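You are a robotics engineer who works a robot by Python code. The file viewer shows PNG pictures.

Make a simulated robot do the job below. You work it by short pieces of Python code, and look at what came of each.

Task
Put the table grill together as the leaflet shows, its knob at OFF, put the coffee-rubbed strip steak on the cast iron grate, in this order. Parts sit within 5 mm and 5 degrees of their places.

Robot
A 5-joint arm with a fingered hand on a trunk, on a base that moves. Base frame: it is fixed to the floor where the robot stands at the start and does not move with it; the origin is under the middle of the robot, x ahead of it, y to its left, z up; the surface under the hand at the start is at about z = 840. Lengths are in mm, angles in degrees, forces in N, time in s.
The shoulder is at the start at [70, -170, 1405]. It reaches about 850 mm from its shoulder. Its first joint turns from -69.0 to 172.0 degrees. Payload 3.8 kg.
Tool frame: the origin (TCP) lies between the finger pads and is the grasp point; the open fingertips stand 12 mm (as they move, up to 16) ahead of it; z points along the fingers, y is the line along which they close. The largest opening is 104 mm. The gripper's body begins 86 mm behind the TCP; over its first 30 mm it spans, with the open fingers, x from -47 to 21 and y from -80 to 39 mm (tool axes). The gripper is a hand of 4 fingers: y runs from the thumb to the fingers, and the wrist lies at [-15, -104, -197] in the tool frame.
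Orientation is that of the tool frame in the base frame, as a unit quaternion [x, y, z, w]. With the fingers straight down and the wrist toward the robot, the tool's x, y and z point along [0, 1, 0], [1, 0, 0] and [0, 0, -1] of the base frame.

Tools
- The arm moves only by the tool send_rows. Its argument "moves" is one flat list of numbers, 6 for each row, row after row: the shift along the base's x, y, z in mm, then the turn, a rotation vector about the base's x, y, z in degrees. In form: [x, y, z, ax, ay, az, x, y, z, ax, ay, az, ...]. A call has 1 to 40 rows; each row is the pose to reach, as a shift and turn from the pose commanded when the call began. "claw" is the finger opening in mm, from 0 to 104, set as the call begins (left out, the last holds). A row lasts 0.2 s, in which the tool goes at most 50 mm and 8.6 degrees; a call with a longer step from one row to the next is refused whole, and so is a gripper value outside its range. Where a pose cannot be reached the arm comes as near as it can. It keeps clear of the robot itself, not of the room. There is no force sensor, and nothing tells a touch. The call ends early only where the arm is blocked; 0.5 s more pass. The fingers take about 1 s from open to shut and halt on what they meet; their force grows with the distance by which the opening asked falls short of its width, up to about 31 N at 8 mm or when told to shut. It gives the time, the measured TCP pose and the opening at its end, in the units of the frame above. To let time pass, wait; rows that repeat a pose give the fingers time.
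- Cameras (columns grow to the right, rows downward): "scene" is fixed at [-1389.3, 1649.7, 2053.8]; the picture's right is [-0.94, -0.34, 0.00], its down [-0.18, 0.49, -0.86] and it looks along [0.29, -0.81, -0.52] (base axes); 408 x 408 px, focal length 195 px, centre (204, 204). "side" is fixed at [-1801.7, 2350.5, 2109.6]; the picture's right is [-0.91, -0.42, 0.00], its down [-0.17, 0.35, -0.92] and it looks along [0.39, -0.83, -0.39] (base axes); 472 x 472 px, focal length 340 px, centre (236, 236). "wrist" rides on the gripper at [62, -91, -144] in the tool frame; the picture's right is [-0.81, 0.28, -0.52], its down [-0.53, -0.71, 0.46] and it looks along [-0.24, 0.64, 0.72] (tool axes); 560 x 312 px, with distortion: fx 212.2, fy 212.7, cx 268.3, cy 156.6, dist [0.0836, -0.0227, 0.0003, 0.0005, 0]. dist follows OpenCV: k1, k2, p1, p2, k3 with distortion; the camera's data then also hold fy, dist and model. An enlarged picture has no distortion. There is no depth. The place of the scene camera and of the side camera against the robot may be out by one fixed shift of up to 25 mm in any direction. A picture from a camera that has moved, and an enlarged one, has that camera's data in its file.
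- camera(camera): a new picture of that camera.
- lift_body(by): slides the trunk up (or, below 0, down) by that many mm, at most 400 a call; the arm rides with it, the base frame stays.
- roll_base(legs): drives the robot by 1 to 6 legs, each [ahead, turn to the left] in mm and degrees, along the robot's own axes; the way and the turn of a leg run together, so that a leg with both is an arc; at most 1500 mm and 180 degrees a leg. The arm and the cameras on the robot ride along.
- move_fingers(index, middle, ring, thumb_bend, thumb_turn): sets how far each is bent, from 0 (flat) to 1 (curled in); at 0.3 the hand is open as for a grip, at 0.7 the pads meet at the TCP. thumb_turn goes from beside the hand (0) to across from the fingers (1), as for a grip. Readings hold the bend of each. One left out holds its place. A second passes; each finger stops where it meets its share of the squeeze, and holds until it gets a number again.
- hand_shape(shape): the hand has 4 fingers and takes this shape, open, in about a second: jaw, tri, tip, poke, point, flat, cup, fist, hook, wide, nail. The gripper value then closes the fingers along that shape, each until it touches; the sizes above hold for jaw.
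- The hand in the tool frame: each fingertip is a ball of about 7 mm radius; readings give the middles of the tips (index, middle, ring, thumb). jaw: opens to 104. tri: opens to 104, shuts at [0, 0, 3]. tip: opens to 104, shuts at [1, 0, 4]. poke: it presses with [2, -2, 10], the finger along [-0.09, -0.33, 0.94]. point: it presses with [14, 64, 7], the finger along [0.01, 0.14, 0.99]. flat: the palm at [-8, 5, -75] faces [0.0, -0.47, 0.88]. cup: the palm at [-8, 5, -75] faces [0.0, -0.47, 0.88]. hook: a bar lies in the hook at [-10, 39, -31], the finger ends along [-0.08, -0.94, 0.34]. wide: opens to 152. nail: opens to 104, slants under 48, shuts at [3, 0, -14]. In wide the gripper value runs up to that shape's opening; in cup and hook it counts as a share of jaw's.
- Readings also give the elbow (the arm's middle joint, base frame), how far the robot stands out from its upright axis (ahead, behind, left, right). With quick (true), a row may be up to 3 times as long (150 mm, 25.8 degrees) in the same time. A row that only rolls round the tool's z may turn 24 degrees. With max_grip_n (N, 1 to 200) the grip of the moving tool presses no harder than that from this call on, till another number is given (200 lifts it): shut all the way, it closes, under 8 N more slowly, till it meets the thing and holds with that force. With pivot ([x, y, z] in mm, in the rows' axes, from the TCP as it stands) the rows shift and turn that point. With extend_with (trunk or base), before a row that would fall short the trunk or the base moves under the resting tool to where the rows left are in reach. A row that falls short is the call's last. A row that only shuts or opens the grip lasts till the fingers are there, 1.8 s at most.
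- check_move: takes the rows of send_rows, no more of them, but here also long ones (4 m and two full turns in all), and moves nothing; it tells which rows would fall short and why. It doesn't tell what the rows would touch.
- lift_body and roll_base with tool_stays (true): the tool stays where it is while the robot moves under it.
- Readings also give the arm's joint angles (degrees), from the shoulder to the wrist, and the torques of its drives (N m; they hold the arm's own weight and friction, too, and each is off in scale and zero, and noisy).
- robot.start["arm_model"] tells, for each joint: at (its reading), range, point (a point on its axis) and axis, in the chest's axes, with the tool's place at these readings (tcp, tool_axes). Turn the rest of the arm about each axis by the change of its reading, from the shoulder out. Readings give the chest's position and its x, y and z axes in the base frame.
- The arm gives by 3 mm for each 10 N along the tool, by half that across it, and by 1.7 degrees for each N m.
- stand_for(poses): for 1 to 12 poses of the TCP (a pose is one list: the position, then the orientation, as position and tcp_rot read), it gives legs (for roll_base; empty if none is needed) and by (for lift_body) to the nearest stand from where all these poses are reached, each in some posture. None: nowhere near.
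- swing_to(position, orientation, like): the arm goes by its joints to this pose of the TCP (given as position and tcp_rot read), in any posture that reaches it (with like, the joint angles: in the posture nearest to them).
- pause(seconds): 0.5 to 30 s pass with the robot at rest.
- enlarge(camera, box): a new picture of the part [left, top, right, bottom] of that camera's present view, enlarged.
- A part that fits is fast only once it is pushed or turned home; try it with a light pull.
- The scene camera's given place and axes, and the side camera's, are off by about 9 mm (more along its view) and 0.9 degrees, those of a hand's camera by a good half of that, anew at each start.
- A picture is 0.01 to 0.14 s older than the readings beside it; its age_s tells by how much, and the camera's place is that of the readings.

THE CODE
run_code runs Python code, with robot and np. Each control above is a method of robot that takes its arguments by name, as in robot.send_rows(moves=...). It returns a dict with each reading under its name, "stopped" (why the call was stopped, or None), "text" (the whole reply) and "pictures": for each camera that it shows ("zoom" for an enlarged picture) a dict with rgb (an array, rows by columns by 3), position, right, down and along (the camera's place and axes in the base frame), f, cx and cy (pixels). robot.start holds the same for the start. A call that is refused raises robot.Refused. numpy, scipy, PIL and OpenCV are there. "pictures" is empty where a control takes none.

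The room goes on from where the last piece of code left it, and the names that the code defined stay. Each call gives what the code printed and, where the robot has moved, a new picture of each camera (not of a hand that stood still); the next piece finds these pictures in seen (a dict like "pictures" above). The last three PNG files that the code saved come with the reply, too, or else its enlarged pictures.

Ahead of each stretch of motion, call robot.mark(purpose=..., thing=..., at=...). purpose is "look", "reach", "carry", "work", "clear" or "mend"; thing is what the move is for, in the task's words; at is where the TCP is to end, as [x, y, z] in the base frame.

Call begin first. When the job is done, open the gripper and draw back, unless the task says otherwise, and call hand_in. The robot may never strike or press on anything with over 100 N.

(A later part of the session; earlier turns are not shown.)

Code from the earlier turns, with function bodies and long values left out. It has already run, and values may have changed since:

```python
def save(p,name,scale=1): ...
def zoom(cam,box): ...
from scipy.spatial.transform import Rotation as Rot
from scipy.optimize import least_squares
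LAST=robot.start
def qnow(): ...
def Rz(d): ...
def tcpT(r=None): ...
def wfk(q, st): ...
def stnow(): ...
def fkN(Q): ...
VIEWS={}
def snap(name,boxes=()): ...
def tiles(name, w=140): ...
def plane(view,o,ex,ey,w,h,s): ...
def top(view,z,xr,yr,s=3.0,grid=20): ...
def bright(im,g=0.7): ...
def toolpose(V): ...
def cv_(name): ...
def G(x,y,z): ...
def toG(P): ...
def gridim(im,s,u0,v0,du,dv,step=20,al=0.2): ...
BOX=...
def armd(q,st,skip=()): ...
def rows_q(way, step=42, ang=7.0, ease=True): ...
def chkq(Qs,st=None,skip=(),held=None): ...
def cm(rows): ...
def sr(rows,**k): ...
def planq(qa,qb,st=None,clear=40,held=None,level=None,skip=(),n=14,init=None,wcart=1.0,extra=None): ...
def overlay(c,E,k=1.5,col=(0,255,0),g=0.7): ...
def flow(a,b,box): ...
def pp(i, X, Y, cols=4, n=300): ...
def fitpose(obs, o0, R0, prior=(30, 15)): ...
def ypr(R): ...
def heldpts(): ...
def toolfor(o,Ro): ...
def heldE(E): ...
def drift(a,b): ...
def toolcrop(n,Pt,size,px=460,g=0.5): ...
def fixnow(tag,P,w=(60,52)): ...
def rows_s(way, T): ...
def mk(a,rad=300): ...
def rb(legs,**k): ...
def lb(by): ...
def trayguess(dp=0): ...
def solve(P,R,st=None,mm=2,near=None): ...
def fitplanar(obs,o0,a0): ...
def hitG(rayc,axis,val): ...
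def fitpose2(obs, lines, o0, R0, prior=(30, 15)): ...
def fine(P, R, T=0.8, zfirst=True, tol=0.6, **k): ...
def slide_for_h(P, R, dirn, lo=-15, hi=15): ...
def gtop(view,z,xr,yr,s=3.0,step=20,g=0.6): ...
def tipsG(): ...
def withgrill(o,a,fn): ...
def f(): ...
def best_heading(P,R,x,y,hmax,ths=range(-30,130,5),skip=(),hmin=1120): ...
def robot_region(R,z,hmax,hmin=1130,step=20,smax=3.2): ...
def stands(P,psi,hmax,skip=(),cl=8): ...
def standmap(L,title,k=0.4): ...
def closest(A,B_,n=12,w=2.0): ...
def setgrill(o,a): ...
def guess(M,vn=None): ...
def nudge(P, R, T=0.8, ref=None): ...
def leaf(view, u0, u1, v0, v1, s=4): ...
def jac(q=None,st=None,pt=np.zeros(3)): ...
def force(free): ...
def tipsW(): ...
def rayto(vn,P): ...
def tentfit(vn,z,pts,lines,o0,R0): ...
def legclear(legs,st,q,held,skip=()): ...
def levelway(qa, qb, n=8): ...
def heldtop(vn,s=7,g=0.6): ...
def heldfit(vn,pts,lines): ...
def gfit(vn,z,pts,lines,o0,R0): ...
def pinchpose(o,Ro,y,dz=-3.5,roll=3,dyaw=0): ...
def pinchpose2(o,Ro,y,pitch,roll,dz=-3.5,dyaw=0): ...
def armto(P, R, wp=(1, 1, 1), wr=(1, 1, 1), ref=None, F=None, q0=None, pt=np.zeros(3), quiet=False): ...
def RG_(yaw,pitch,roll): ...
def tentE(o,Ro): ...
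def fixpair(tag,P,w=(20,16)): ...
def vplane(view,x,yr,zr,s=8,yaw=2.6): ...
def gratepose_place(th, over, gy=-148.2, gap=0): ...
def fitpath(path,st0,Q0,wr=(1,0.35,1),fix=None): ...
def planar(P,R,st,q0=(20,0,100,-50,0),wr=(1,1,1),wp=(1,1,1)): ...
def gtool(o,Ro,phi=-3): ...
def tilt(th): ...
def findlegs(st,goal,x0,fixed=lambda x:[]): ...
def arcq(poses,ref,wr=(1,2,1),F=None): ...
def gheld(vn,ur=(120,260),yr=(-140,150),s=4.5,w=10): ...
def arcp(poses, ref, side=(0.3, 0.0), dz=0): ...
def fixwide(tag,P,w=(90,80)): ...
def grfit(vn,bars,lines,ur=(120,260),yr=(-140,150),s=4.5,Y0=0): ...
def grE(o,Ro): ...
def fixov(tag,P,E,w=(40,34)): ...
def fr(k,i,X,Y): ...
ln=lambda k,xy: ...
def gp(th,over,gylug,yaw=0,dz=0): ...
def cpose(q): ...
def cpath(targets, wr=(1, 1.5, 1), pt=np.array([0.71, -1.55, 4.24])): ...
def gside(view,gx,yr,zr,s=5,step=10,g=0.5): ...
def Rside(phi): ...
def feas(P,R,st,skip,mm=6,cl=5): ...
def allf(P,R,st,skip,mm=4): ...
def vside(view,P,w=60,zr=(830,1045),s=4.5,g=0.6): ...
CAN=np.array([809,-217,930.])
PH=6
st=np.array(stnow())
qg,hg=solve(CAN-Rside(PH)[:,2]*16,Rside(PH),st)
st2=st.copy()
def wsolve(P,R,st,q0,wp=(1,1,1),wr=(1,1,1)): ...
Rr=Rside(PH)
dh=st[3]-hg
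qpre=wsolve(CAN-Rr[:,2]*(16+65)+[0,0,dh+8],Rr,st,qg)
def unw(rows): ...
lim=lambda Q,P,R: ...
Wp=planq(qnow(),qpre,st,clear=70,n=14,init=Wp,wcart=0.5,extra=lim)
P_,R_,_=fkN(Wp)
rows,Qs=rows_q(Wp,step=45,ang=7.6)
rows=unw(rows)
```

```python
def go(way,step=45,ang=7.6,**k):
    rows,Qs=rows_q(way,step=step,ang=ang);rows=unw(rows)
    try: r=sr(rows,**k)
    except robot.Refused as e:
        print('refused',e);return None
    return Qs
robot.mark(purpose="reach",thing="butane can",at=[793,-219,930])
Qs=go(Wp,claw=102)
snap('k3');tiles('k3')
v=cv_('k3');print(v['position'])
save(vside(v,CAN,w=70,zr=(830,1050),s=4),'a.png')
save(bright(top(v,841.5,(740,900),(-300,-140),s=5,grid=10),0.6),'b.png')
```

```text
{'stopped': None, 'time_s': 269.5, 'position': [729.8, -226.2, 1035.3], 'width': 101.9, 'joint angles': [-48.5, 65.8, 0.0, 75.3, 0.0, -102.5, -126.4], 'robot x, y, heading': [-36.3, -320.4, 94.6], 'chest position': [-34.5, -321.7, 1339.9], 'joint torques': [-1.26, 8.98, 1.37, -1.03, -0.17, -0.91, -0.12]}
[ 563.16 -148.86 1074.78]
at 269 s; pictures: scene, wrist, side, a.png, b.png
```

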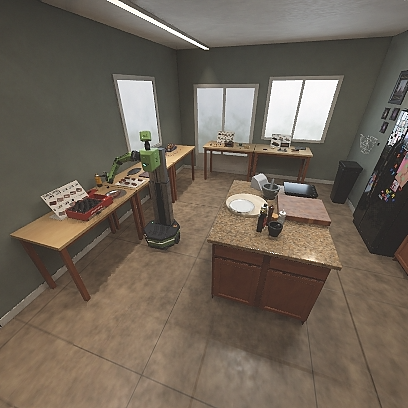

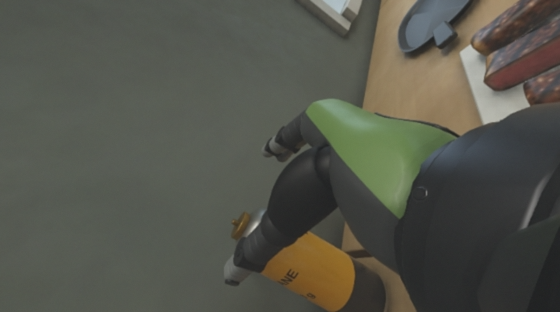

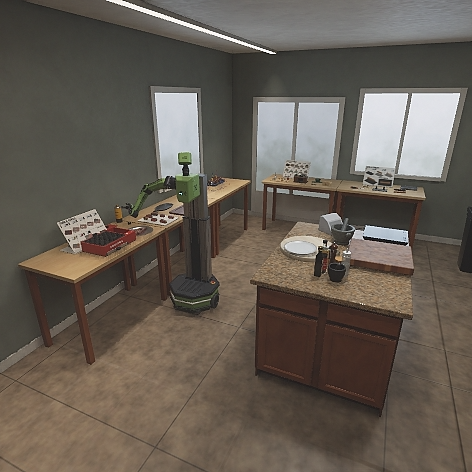

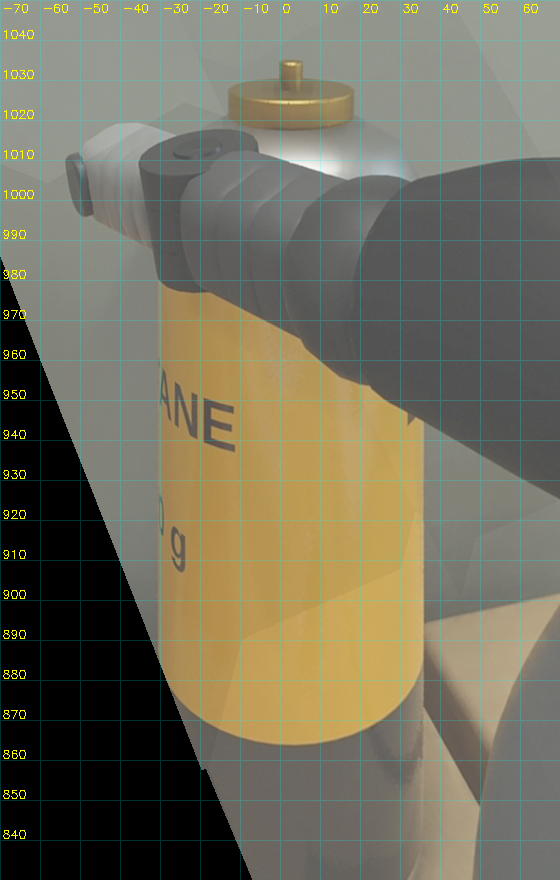

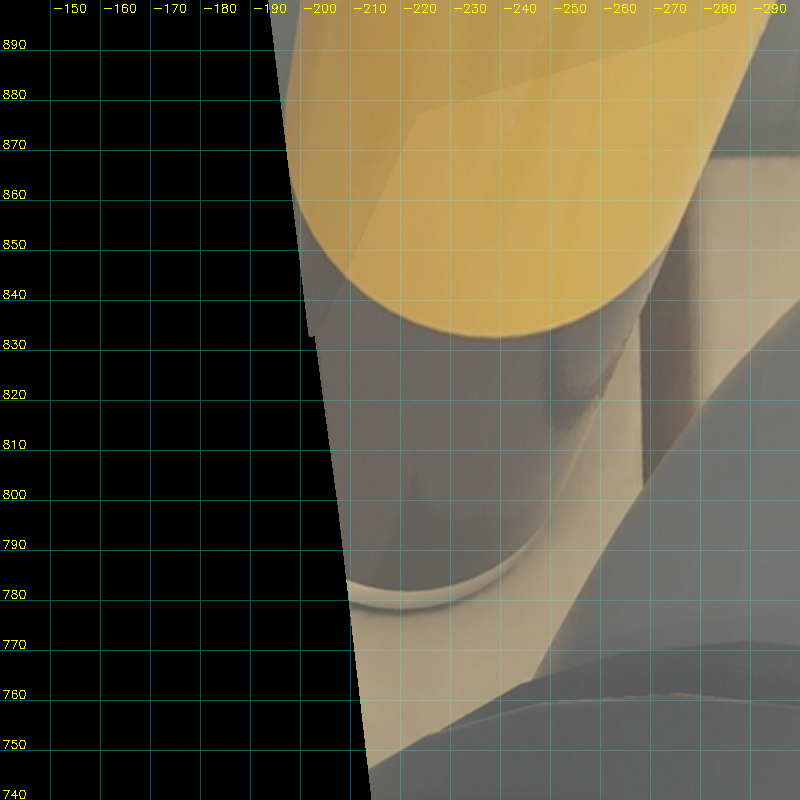

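```python
CAN=np.array([811,-220.3,930.]);Rr=Rside(PH)
ref=toolpose(VIEWS['k3']);print(ref[0],tcpT()[0])
qg,dhh=nudge(CAN-Rr[:,2]*(7+9),Rr,ref=ref);print(dhh)
rows,Qs=rows_s([qnow(),qg],1.2);print(rows.round(1));chkq(Qs,skip=('can',))
robot.mark(purpose="reach",thing="butane can",at=[795,-222,930])
sr(rows,claw=82);print(LAST['fingertips'])
p,R=tcpT();print(p,(R.T@(CAN-p)).round(1),R[:,0])
```

```text
[ 729.55 -227.11 1034.67] [ 729.8 -226.2 1035.3]
q [ -39.6   65.5   58.9  -85.6 -134.4] tool z will change by -8.3
-96.34289463188361
[[ 2.5  0.4 -0.5  0.1  0.2 -0. ]
 [14.6  2.  -2.5  0.5  1.1 -0.1]
 [34.1  4.  -5.2  1.1  2.7 -0.2]
 [52.7  5.1 -7.1  1.7  4.3 -0.3]
 [63.4  5.2 -8.   2.1  5.2 -0.2]
 [65.6  5.2 -8.1  2.2  5.4 -0.2]]
n 6 arm (84.0, 'steak') tips/held (85.6, 'wall') self 167 margin 13.1 end [ 794.5 -221.2 1028.3]
{'stopped': None, 'time_s': 271.8, 'position': [796.3, -218.8, 1026.4], 'width': 83.0, 'joint angles': [-39.2, 65.5, 0.0, 58.8, 0.0, -85.4, -134.9], 'robot x, y, heading': [-36.3, -320.4, 94.6], 'chest position': [-34.4, -321.7, 1339.9], 'joint torques': [-0.41, 11.31, 1.44, -1.5, -0.15, -0.88, -0.13]}
[[8.8, 48.1, 3.7], [-9.0, 47.8, 3.6], [-24.8, -6.8, -55.3], [0.0, -47.8, 3.0]]
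[ 796.3 -218.8 1026.4] [-96.3   3.1  15. ] [0.01 0.   1.  ]
at 272 s; pictures: scene, wrist, side
```

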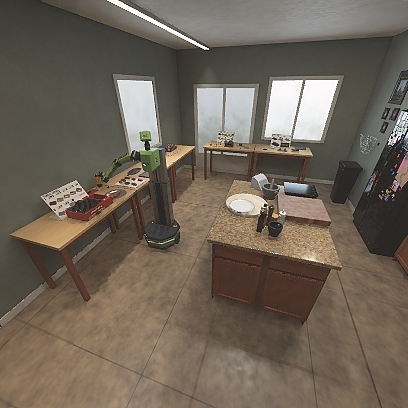

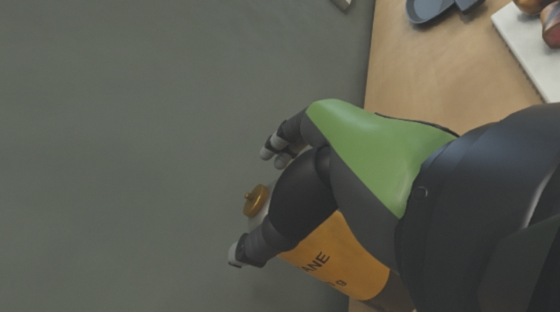

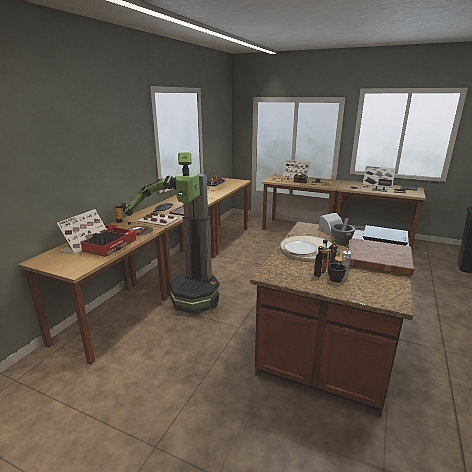

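```python
snap('k4');tiles('k4');v=cv_('k4');print(v['position'])
save(np.hstack([vside(v,CAN,w=60,zr=(860,1050),s=5),vside(cv_('k3'),CAN,w=60,zr=(860,1050),s=5)]),'a.png')
save(fixpair('k4',[800,-220,1020],w=(18,15)),'b.png')
```

```text
[ 634.52 -143.26 1085.45]
at 272 s; pictures: a.png, b.png
```

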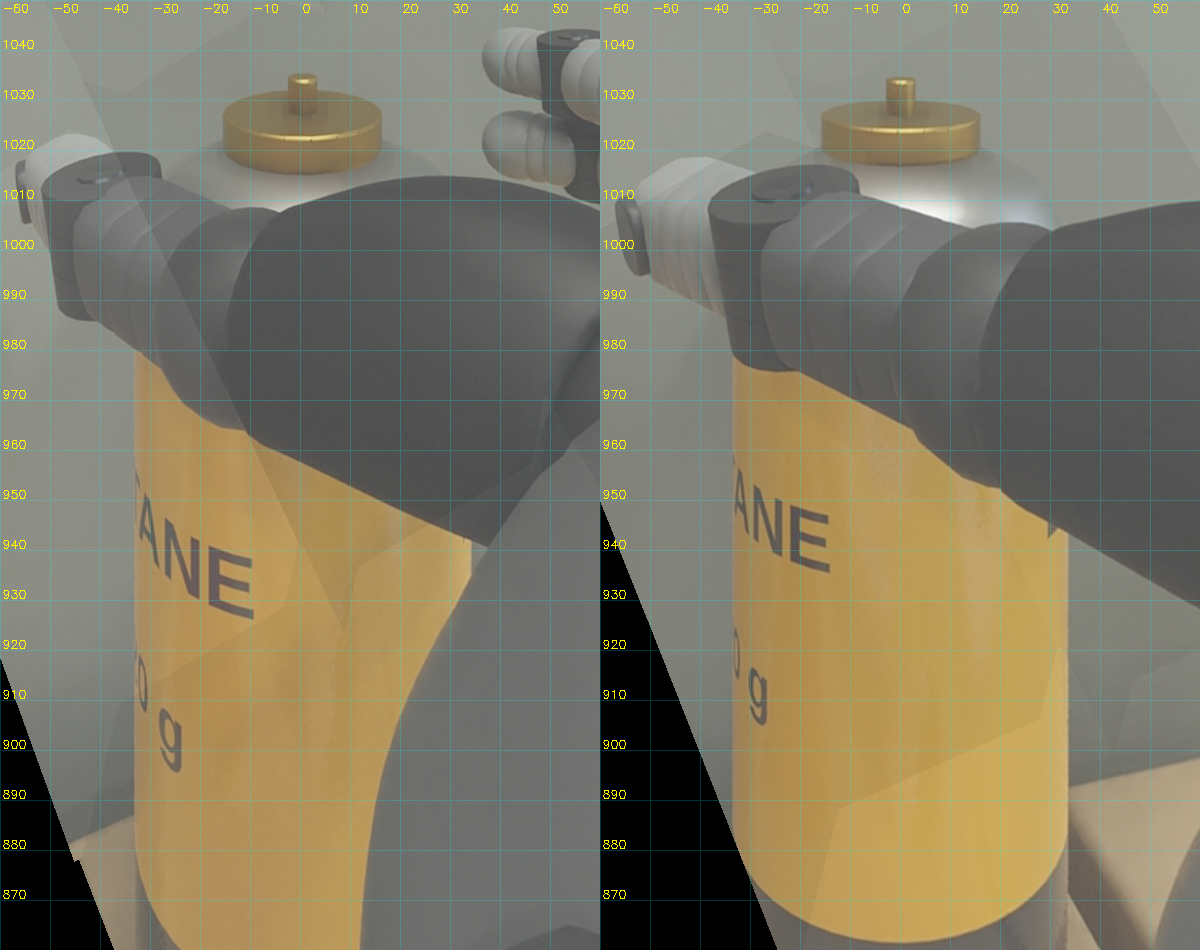

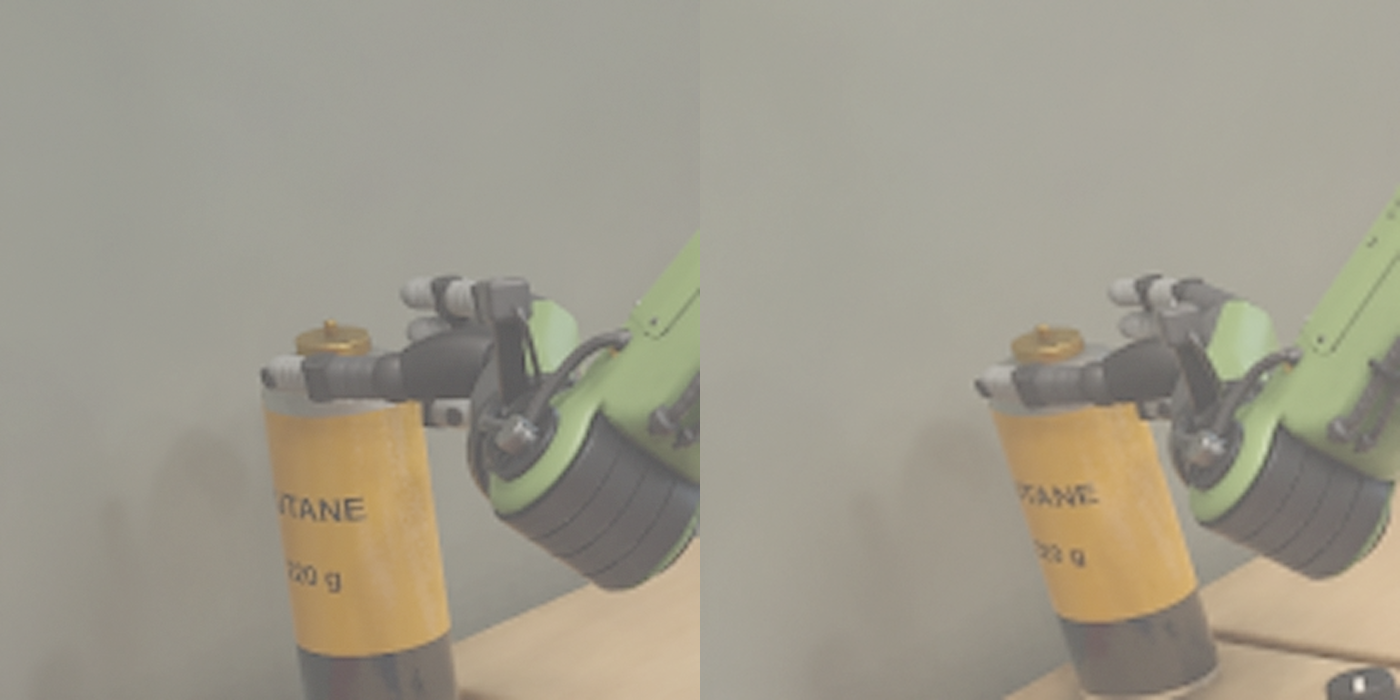

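```python
CAN=np.array([811,-220.6,930.])
p,R=toolpose(VIEWS['k4']);print((R.T@(CAN-p)).round(1))
robot.mark(purpose="reach",thing="butane can",at=[798,-222,930])
lb(930-p[2])
snap('k5');tiles('k5');v=cv_('k5');print(v['position'])
p,R=toolpose(VIEWS['k5']);print(p,(R.T@(CAN-p)).round(1),R[:,0])
save(np.hstack([vside(v,CAN,w=60,zr=(860,1050),s=5)]),'a.png')
save(fixpair('k5',[740,-190,900],w=(30,25)),'b.png')
```

```text
[-95.9   1.9  15.9]
{'stopped': None, 'time_s': 273.5, 'position': [795.0, -219.9, 930.6], 'width': 83.0, 'joint angles': [-39.2, 65.4, 0.0, 58.8, 0.0, -85.4, -134.8], 'robot x, y, heading': [-36.3, -320.4, 94.6], 'chest position': [-34.0, -322.1, 1244.6], 'joint torques': [-1.42, 11.23, 1.42, -0.83, -0.14, -0.94, -0.03]}
[ 633.68 -144.17  989.99]
[ 794.64 -221.17  930.14] [-0.   1.1 16.3] [ 0.01 -0.    1.  ]
at 273 s; pictures: scene, wrist, side, a.png, b.png
```

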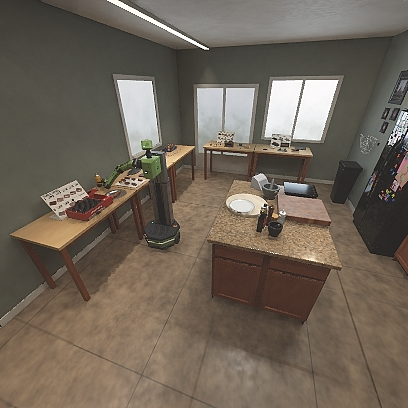

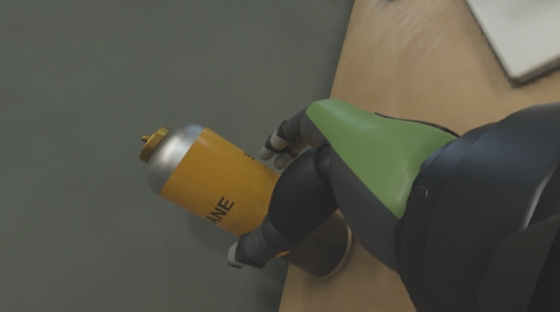

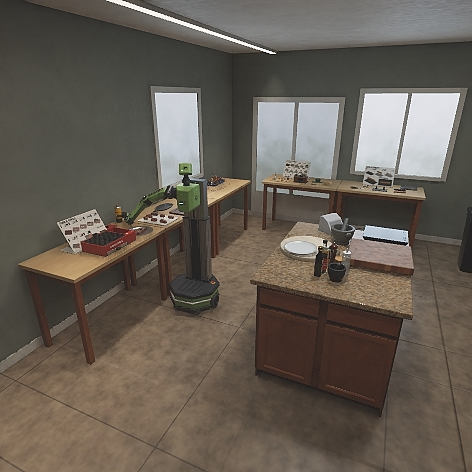

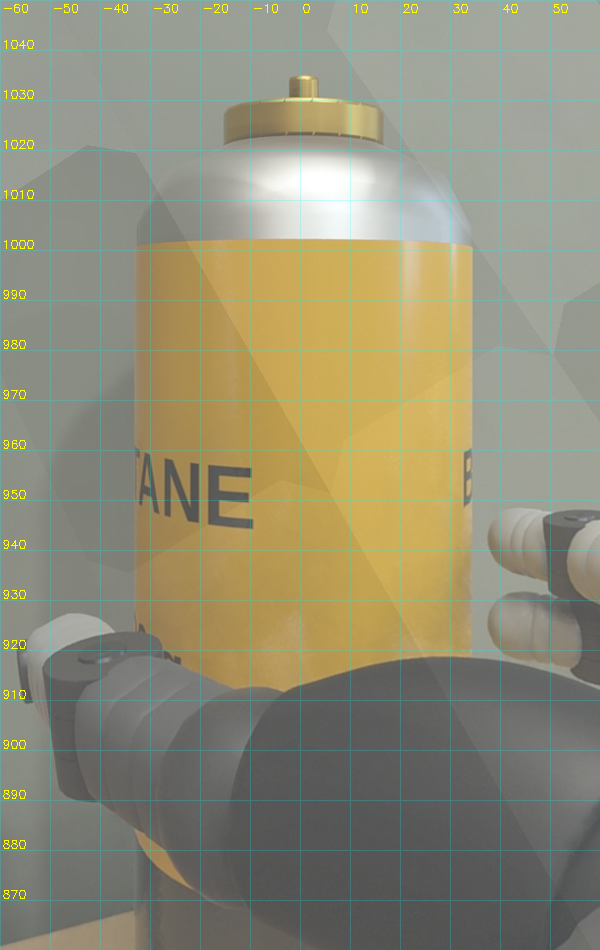

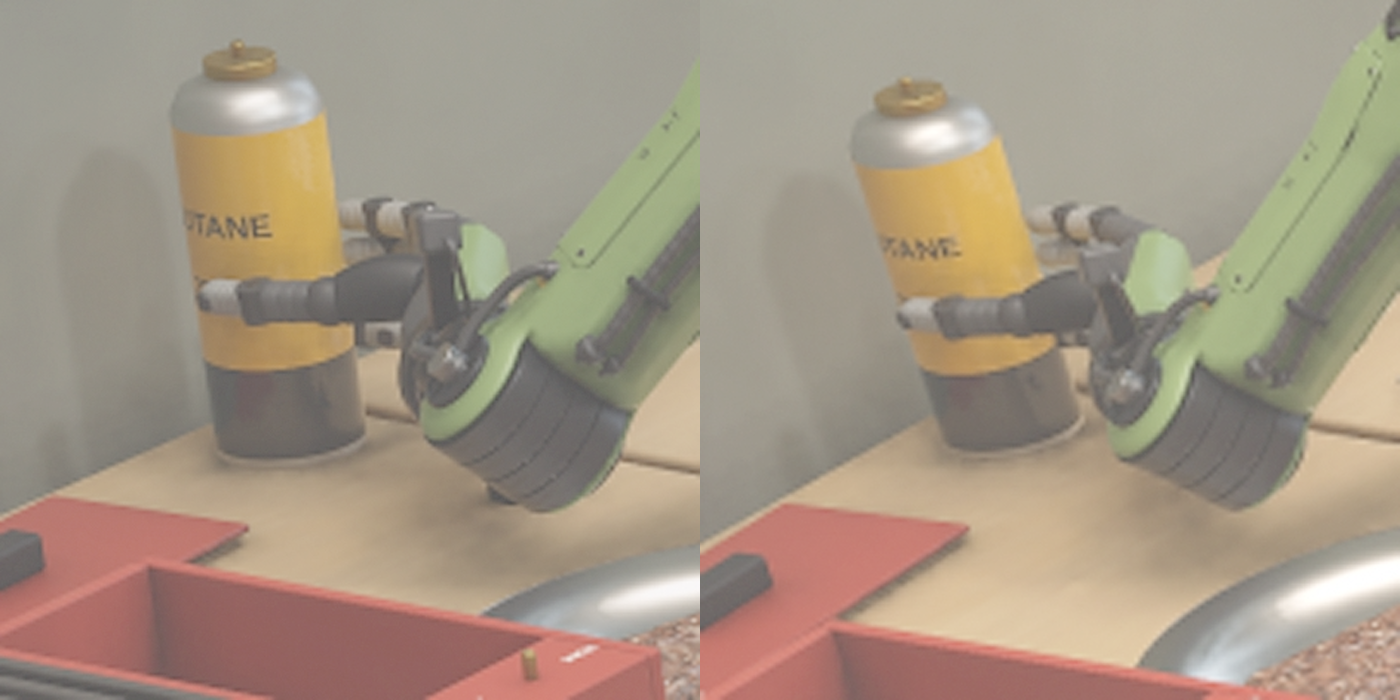

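```python
ref=toolpose(VIEWS['k5']);p,R=ref
q=armto(p+R@[0,1.5,4],R,ref=ref)
rows,Qs=rows_s([qnow(),q],0.4);rows=np.vstack([rows,rows[-1:],rows[-1:],rows[-1:]])
robot.mark(purpose="reach",thing="butane can",at=[799,-222,930])
sr(rows[:2],claw=78)
sr([0]*6,claw=0,max_grip_n=15);print(LAST['fingertips'])
snap('k6');tiles('k6');v=cv_('k6')
p,R=toolpose(VIEWS['k6']);print(p,(R.T@(CAN-p)).round(1),R[:,0])
save(np.hstack([vside(v,CAN,w=60,zr=(860,1050),s=5)]),'a.png')
```

```text
q [ -38.8   65.4   57.7  -84.3 -135.2] err [-0.  -0.   0.   0.1  0.2  0. ]
{'stopped': None, 'time_s': 274.2, 'position': [798.5, -219.6, 930.9], 'width': 72.5, 'joint angles': [-38.7, 65.4, 0.0, 57.7, 0.0, -84.2, -135.4], 'robot x, y, heading': [-36.3, -320.4, 94.6], 'chest position': [-33.5, -321.9, 1244.5], 'joint torques': [-0.75, 11.48, 1.63, -0.78, -0.14, -0.96, -0.08]}
{'stopped': None, 'time_s': 275.7, 'position': [798.1, -219.9, 930.9], 'width': 56.8, 'joint angles': [-38.7, 65.3, 0.0, 57.7, 0.0, -84.3, -135.3], 'robot x, y, heading': [-36.3, -320.4, 94.6], 'chest position': [-33.7, -322.1, 1244.5], 'joint torques': [-0.98, 12.14, 1.45, -0.99, -0.15, -0.75, -0.08]}
[[9.2, 36.3, 4.0], [-8.9, 35.8, 4.4], [-24.9, -6.7, -60.0], [-0.4, -37.2, 2.9]]
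[ 797.27 -221.63  930.33] [-0.2  0.4 13.8] [ 0.01 -0.    1.  ]
at 276 s; pictures: scene, wrist, side, a.png
```

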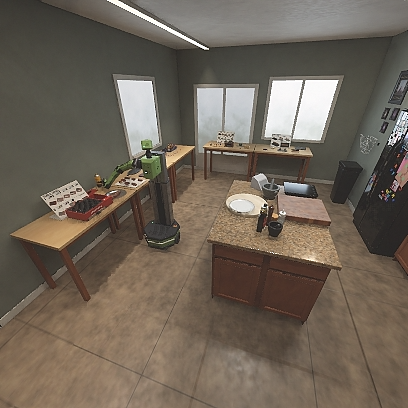

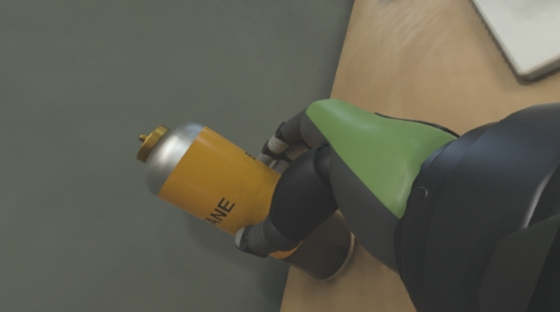

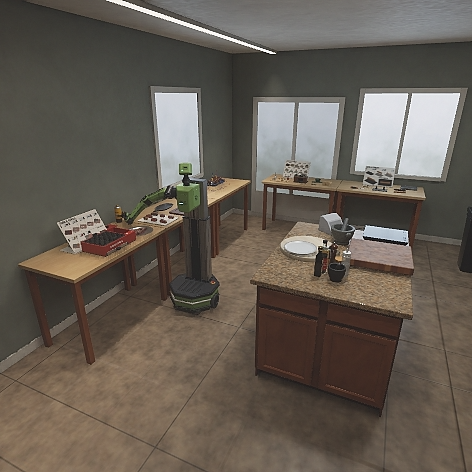

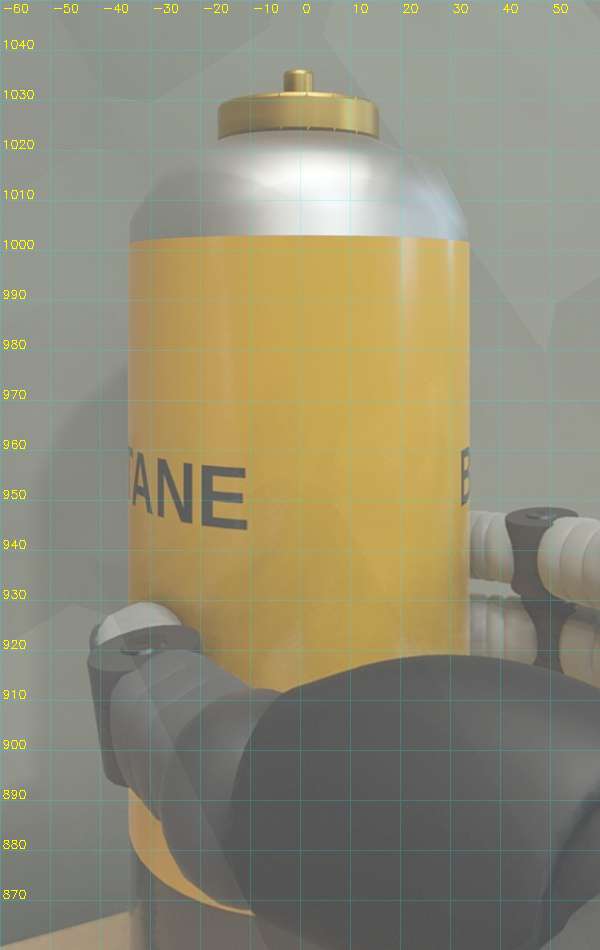

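```python
BOX.pop('can',None)
CANP=np.array([[x,33*np.cos(a),12.5+33*np.sin(a)] for x in (-88.5,0,72) for a in np.arange(8)*np.pi/4]+[[105,0,12.5]])
st=np.array(stnow());LIFT=160;st2=st+[0,0,0,LIFT]
gxc=(251-3.7)-88.5
qp,hp=solve(G(gxc,-344,945),RG_(90,0,0),st);print(qp,hp,'tcp z at lifted trunk',945+st2[3]-hp)
Wp=planq(qnow(),qp,st2,clear=70,held=CANP,n=14,wcart=0.6,extra=lim)
P_,R_,_=fkN(Wp);Bm=Rz(st2[2]);print(np.c_[Wp.round(0),(P_@Bm.T+[st2[0],st2[1],st2[3]]).round(0),(Bm@R_)[:,:,0].round(2),(Bm@R_)[:,:,2].round(2)])
rows,Qs=rows_q(Wp,step=45,ang=7.6);chkq(Qs,st2,held=CANP)
```

```text
[-53.41 105.1   85.75   2.77 107.  ] 1330.689040880492 tcp z at lifted trunk 1018.810959119508
[[ -39.     65.     58.    -84.   -135.    799.   -222.   1090.      0.01   -0.      1.      0.99    0.1    -0.01]
 [ -40.     66.     65.    -84.   -120.    780.   -190.   1081.     -0.04   -0.27    0.96    0.98    0.17    0.09]
 [ -41.     67.     71.    -83.   -104.    758.   -160.   1075.     -0.05   -0.53    0.85    0.96    0.2     0.18]
 [ -42.     68.     78.    -83.    -88.    735.   -130.   1071.     -0.03   -0.75    0.67    0.95    0.19    0.25]
 [ -43.     70.     84.    -82.    -73.    711.   -101.   1069.      0.01   -0.9     0.43    0.95    0.15    0.29]
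 [ -44.     72.     90.    -80.    -57.    687.    -72.   1068.      0.05   -0.99    0.16    0.95    0.1     0.29]
 [ -44.     75.     95.    -78.    -41.    663.    -43.   1069.      0.07   -0.99   -0.12    0.97    0.04    0.25]
 [ -45.     79.    100.    -76.    -25.    641.     -9.   1072.      0.07   -0.92   -0.38    0.99    0.      0.17]
 [ -44.     84.    102.    -71.     -9.    621.     37.   1081.      0.04   -0.79   -0.61    1.      0.      0.06]
 [ -43.     89.    103.    -65.      6.    601.     86.   1093.     -0.04   -0.62   -0.78    1.      0.04   -0.08]
 [ -42.     94.    103.    -58.     23.    581.    134.   1104.     -0.18   -0.45   -0.88    0.97    0.09   -0.24]
 [ -42.     98.    101.    -48.     40.    560.    172.   1105.     -0.38   -0.3    -0.87    0.88    0.16   -0.44]
 [ -42.    101.     97.    -36.     57.    539.    198.   1097.     -0.61   -0.2    -0.77    0.74    0.21   -0.64]
 [ -44.    103.     93.    -24.     74.    517.    213.   1087.     -0.81   -0.15   -0.57    0.54    0.22   -0.81]
 [ -47.    105.     89.    -11.     91.    491.    201.   1059.     -0.95   -0.12   -0.3     0.28    0.15   -0.95]
 [ -53.    105.     86.      3.    107.    464.    161.   1019.     -1.     -0.04   -0.      0.      0.     -1.  ]]
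n 35 arm (108.8, 'grear') tips/held (33.8, 'grear') self 170 margin 12.6 end [ 464.5  160.8 1019. ]
at 276 s; pictures: none, as the robot has not moved
```

```python
robot.mark(purpose="carry",thing="butane can",at=[464,161,935])
lb(LIFT);print(LAST['fingertips'])
snap('k7');tiles('k7')
def canview(vn,s=4.5,c=(0,0,12.5)):
    # picture of the held can on the plane through its axis that faces the camera; across: mm to the side, up: tool x
    v=cv_(vn);p,R=toolpose(VIEWS[vn]);o=p+R@np.array(c,float);d=o-v['position'];d-=R[:,0]*(d@R[:,0]);d/=np.linalg.norm(d);rt=np.cross(d,R[:,0])
    return gridim(bright(plane(v,o+R[:,0]*120-rt*50,rt,-R[:,0],100,170,s),0.6),s,-50,120,1,-1,10)
save(np.hstack([canview('k6'),canview('k7')]),'a.png')
st2=np.array(stnow())
Wp=planq(qnow(),qp,st2,clear=60,held=CANP,n=14,wcart=1.0,extra=lim,init=Wp)
P_,R_,_=fkN(Wp);print(np.c_[Wp.round(0),(P_@Bm.T+[st2[0],st2[1],st2[3]]).round(0)])
rows,Qs=rows_q(Wp,step=45,ang=7.6);chkq(Qs,st2,held=CANP);cm(unw(rows))
```

```text
{'stopped': None, 'time_s': 278.1, 'position': [799.6, -219.8, 1088.6], 'width': 56.6, 'joint angles': [-38.8, 65.5, 0.0, 57.8, 0.0, -84.4, -135.3], 'robot x, y, heading': [-36.3, -320.4, 94.6], 'chest position': [-31.6, -322.2, 1402.7], 'joint torques': [-0.66, 14.16, 1.45, -2.12, -0.14, -1.41, 0.03]}
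[[7.7, 35.2, 4.4], [-8.9, 35.8, 4.4], [-24.9, -4.4, -64.9], [-0.4, -37.2, 2.9]]
[[ -39.   66.   58.  -84. -135.  801. -221. 1090.]
 [ -40.   66.   65.  -84. -120.  782. -186. 1085.]
 [ -40.   68.   72.  -84. -104.  761. -152. 1082.]
 [ -41.   69.   78.  -83.  -88.  738. -119. 1080.]
 [ -42.   71.   85.  -82.  -72.  714.  -86. 1080.]
 [ -43.   74.   91.  -81.  -57.  689.  -54. 1081.]
 [ -43.   77.   96.  -78.  -41.  665.  -22. 1082.]
 [ -43.   80.  100.  -75.  -24.  642.   12. 1084.]
 [ -43.   84.  102.  -70.   -8.  625.   50. 1086.]
 [ -42.   88.  102.  -63.    8.  608.   90. 1090.]
 [ -42.   92.  101.  -56.   24.  591.  130. 1093.]
 [ -41.   95.   99.  -46.   41.  569.  166. 1094.]
 [ -41.   98.   97.  -35.   58.  545.  190. 1085.]
 [ -42.  100.   93.  -23.   75.  520.  207. 1078.]
 [ -46.  103.   89.  -10.   92.  493.  200. 1057.]
 [ -53.  105.   86.    3.  107.  467.  161. 1017.]]
n 35 arm (109.5, 'grear') tips/held (31.8, 'grear') self 171 margin 12.6 end [ 466.6  160.7 1017.2]
every row is in reach
fingertips at the last pose, as now bent (base frame): [[455.0, 196.0, 1013.0], [472.0, 197.0, 1013.0], [490.0, 158.0, 1082.0], [466.0, 124.0, 1014.0]]
at 278 s; pictures: scene, wrist, side, a.png
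```

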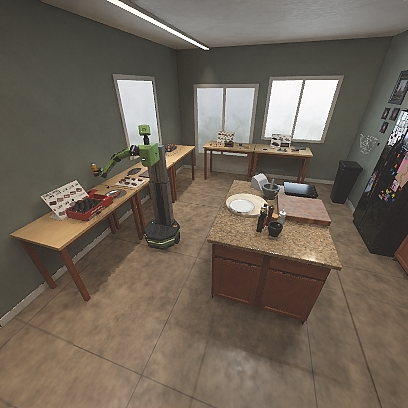

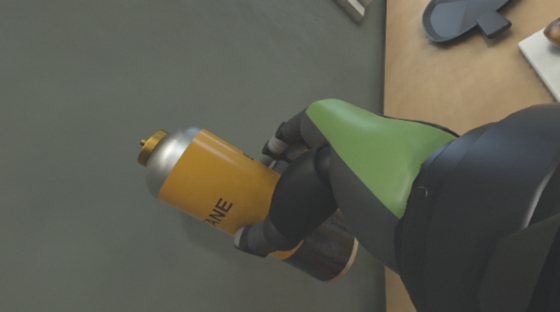

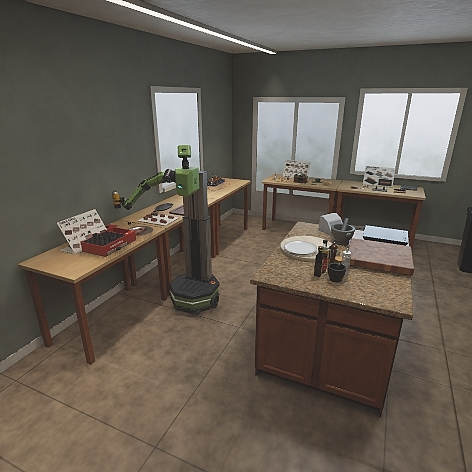

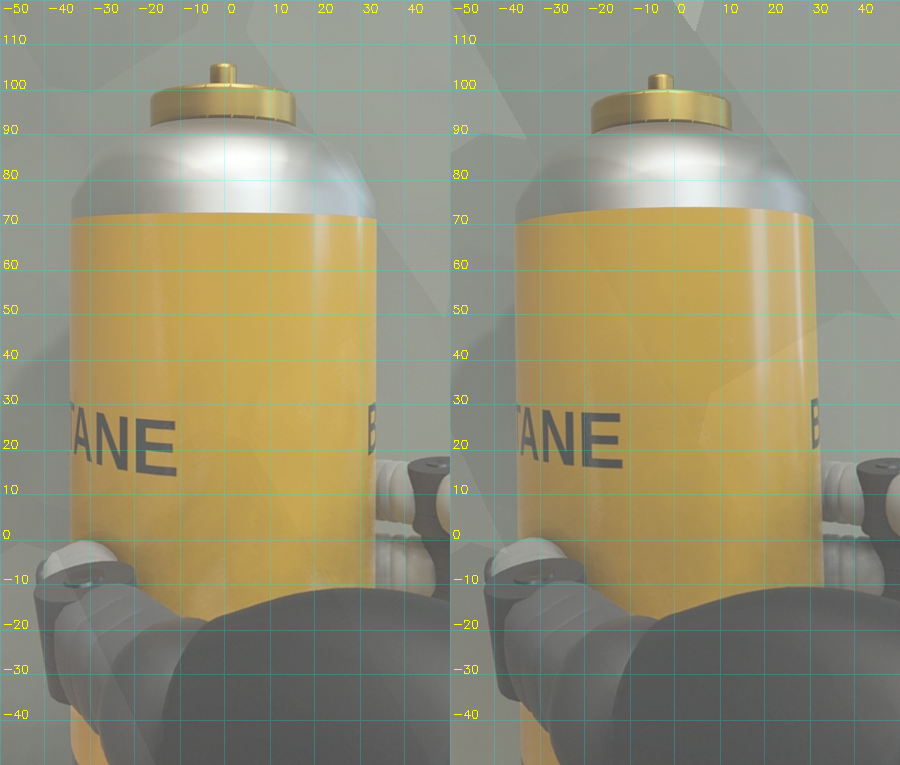

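```python
robot.mark(purpose="carry",thing="butane can",at=[464,161,935])
Qs=go(Wp);print(LAST['fingertips'])
snap('k8');tiles('k8')
save(np.hstack([canview('k6'),canview('k8')]),'a.png')
save(gtop(cv_('k8'),940,(-20,280),(-430,-250),s=4,step=10),'b.png')
save(fixpair('k8',G(150,-344,990),w=(34,28)),'c.png')
```

```text
{'stopped': None, 'time_s': 285.6, 'position': [464.5, 160.3, 1017.5], 'width': 55.1, 'joint angles': [-53.2, 104.7, 0.0, 85.8, 0.0, 3.0, 106.8], 'robot x, y, heading': [-36.3, -320.4, 94.6], 'chest position': [-33.3, -321.4, 1404.4], 'joint torques': [10.09, 8.15, 1.47, -1.94, -0.17, -0.33, 0.01]}
[[9.0, 34.8, 4.4], [-9.2, 34.4, 4.3], [-24.9, -4.4, -64.9], [-0.9, -36.1, 3.1]]
at 286 s; pictures: scene, wrist, side, a.png, b.png, c.png
```

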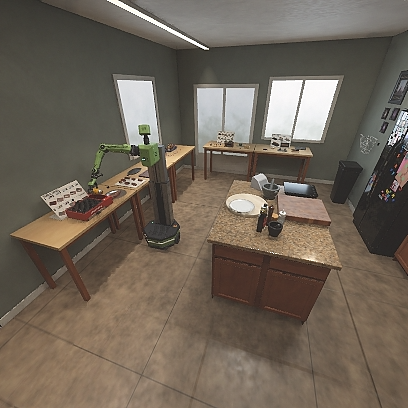

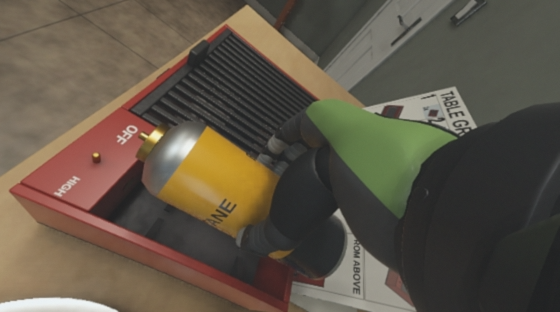

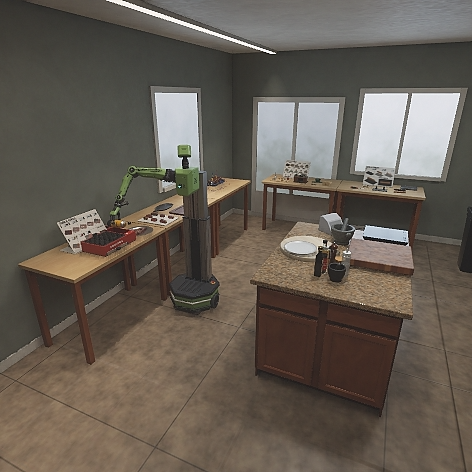

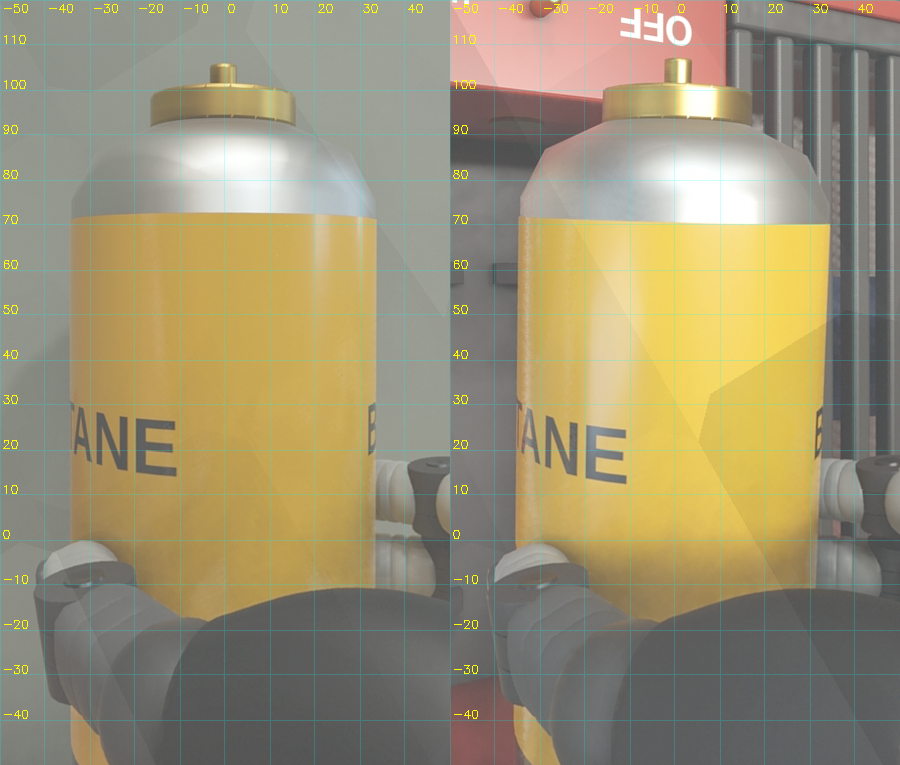

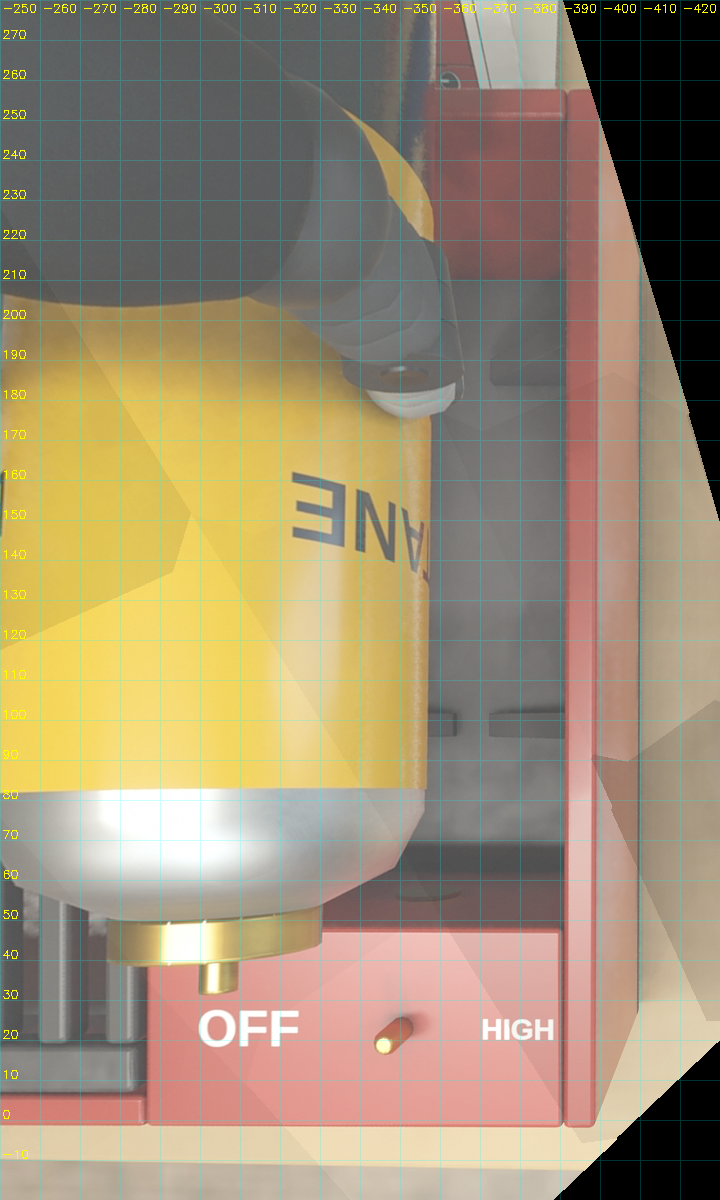

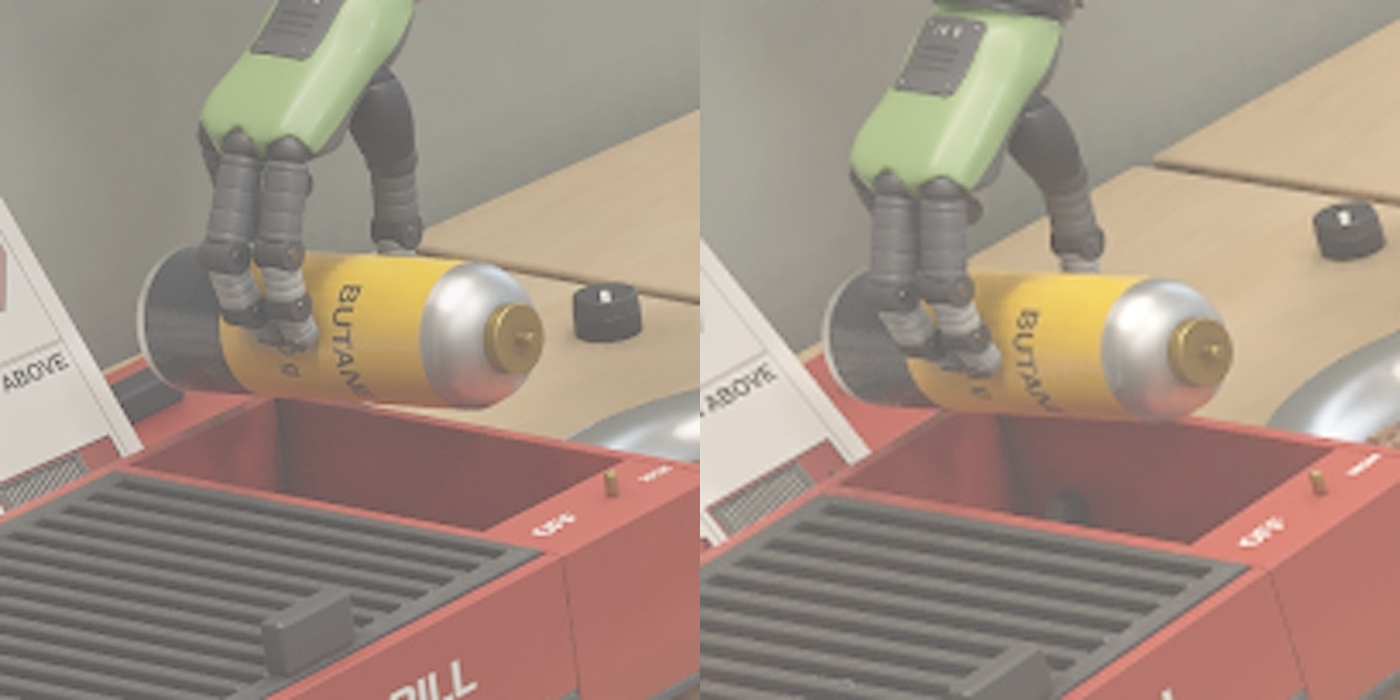

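```python
v=cv_('k8');print(toG(v['position']))
save(np.hstack([gside(v,48,(-410,-290),(840,950),s=7,g=0.35),gtop(v,856,(20,140),(-400,-280),s=6.42,step=10,g=0.35)[:770]]),'a.png')
z=zoom('wrist',[76,140,116,175]);save(bright(z['rgb'],0.7),'b.png',scale=2)
z=zoom('wrist',[100,170,180,240]);save(bright(z['rgb'],0.35),'c.png',scale=2)
```

```text
[ 100.85 -437.45 1170.44]
at 286 s; pictures: a.png, b.png, c.png
```

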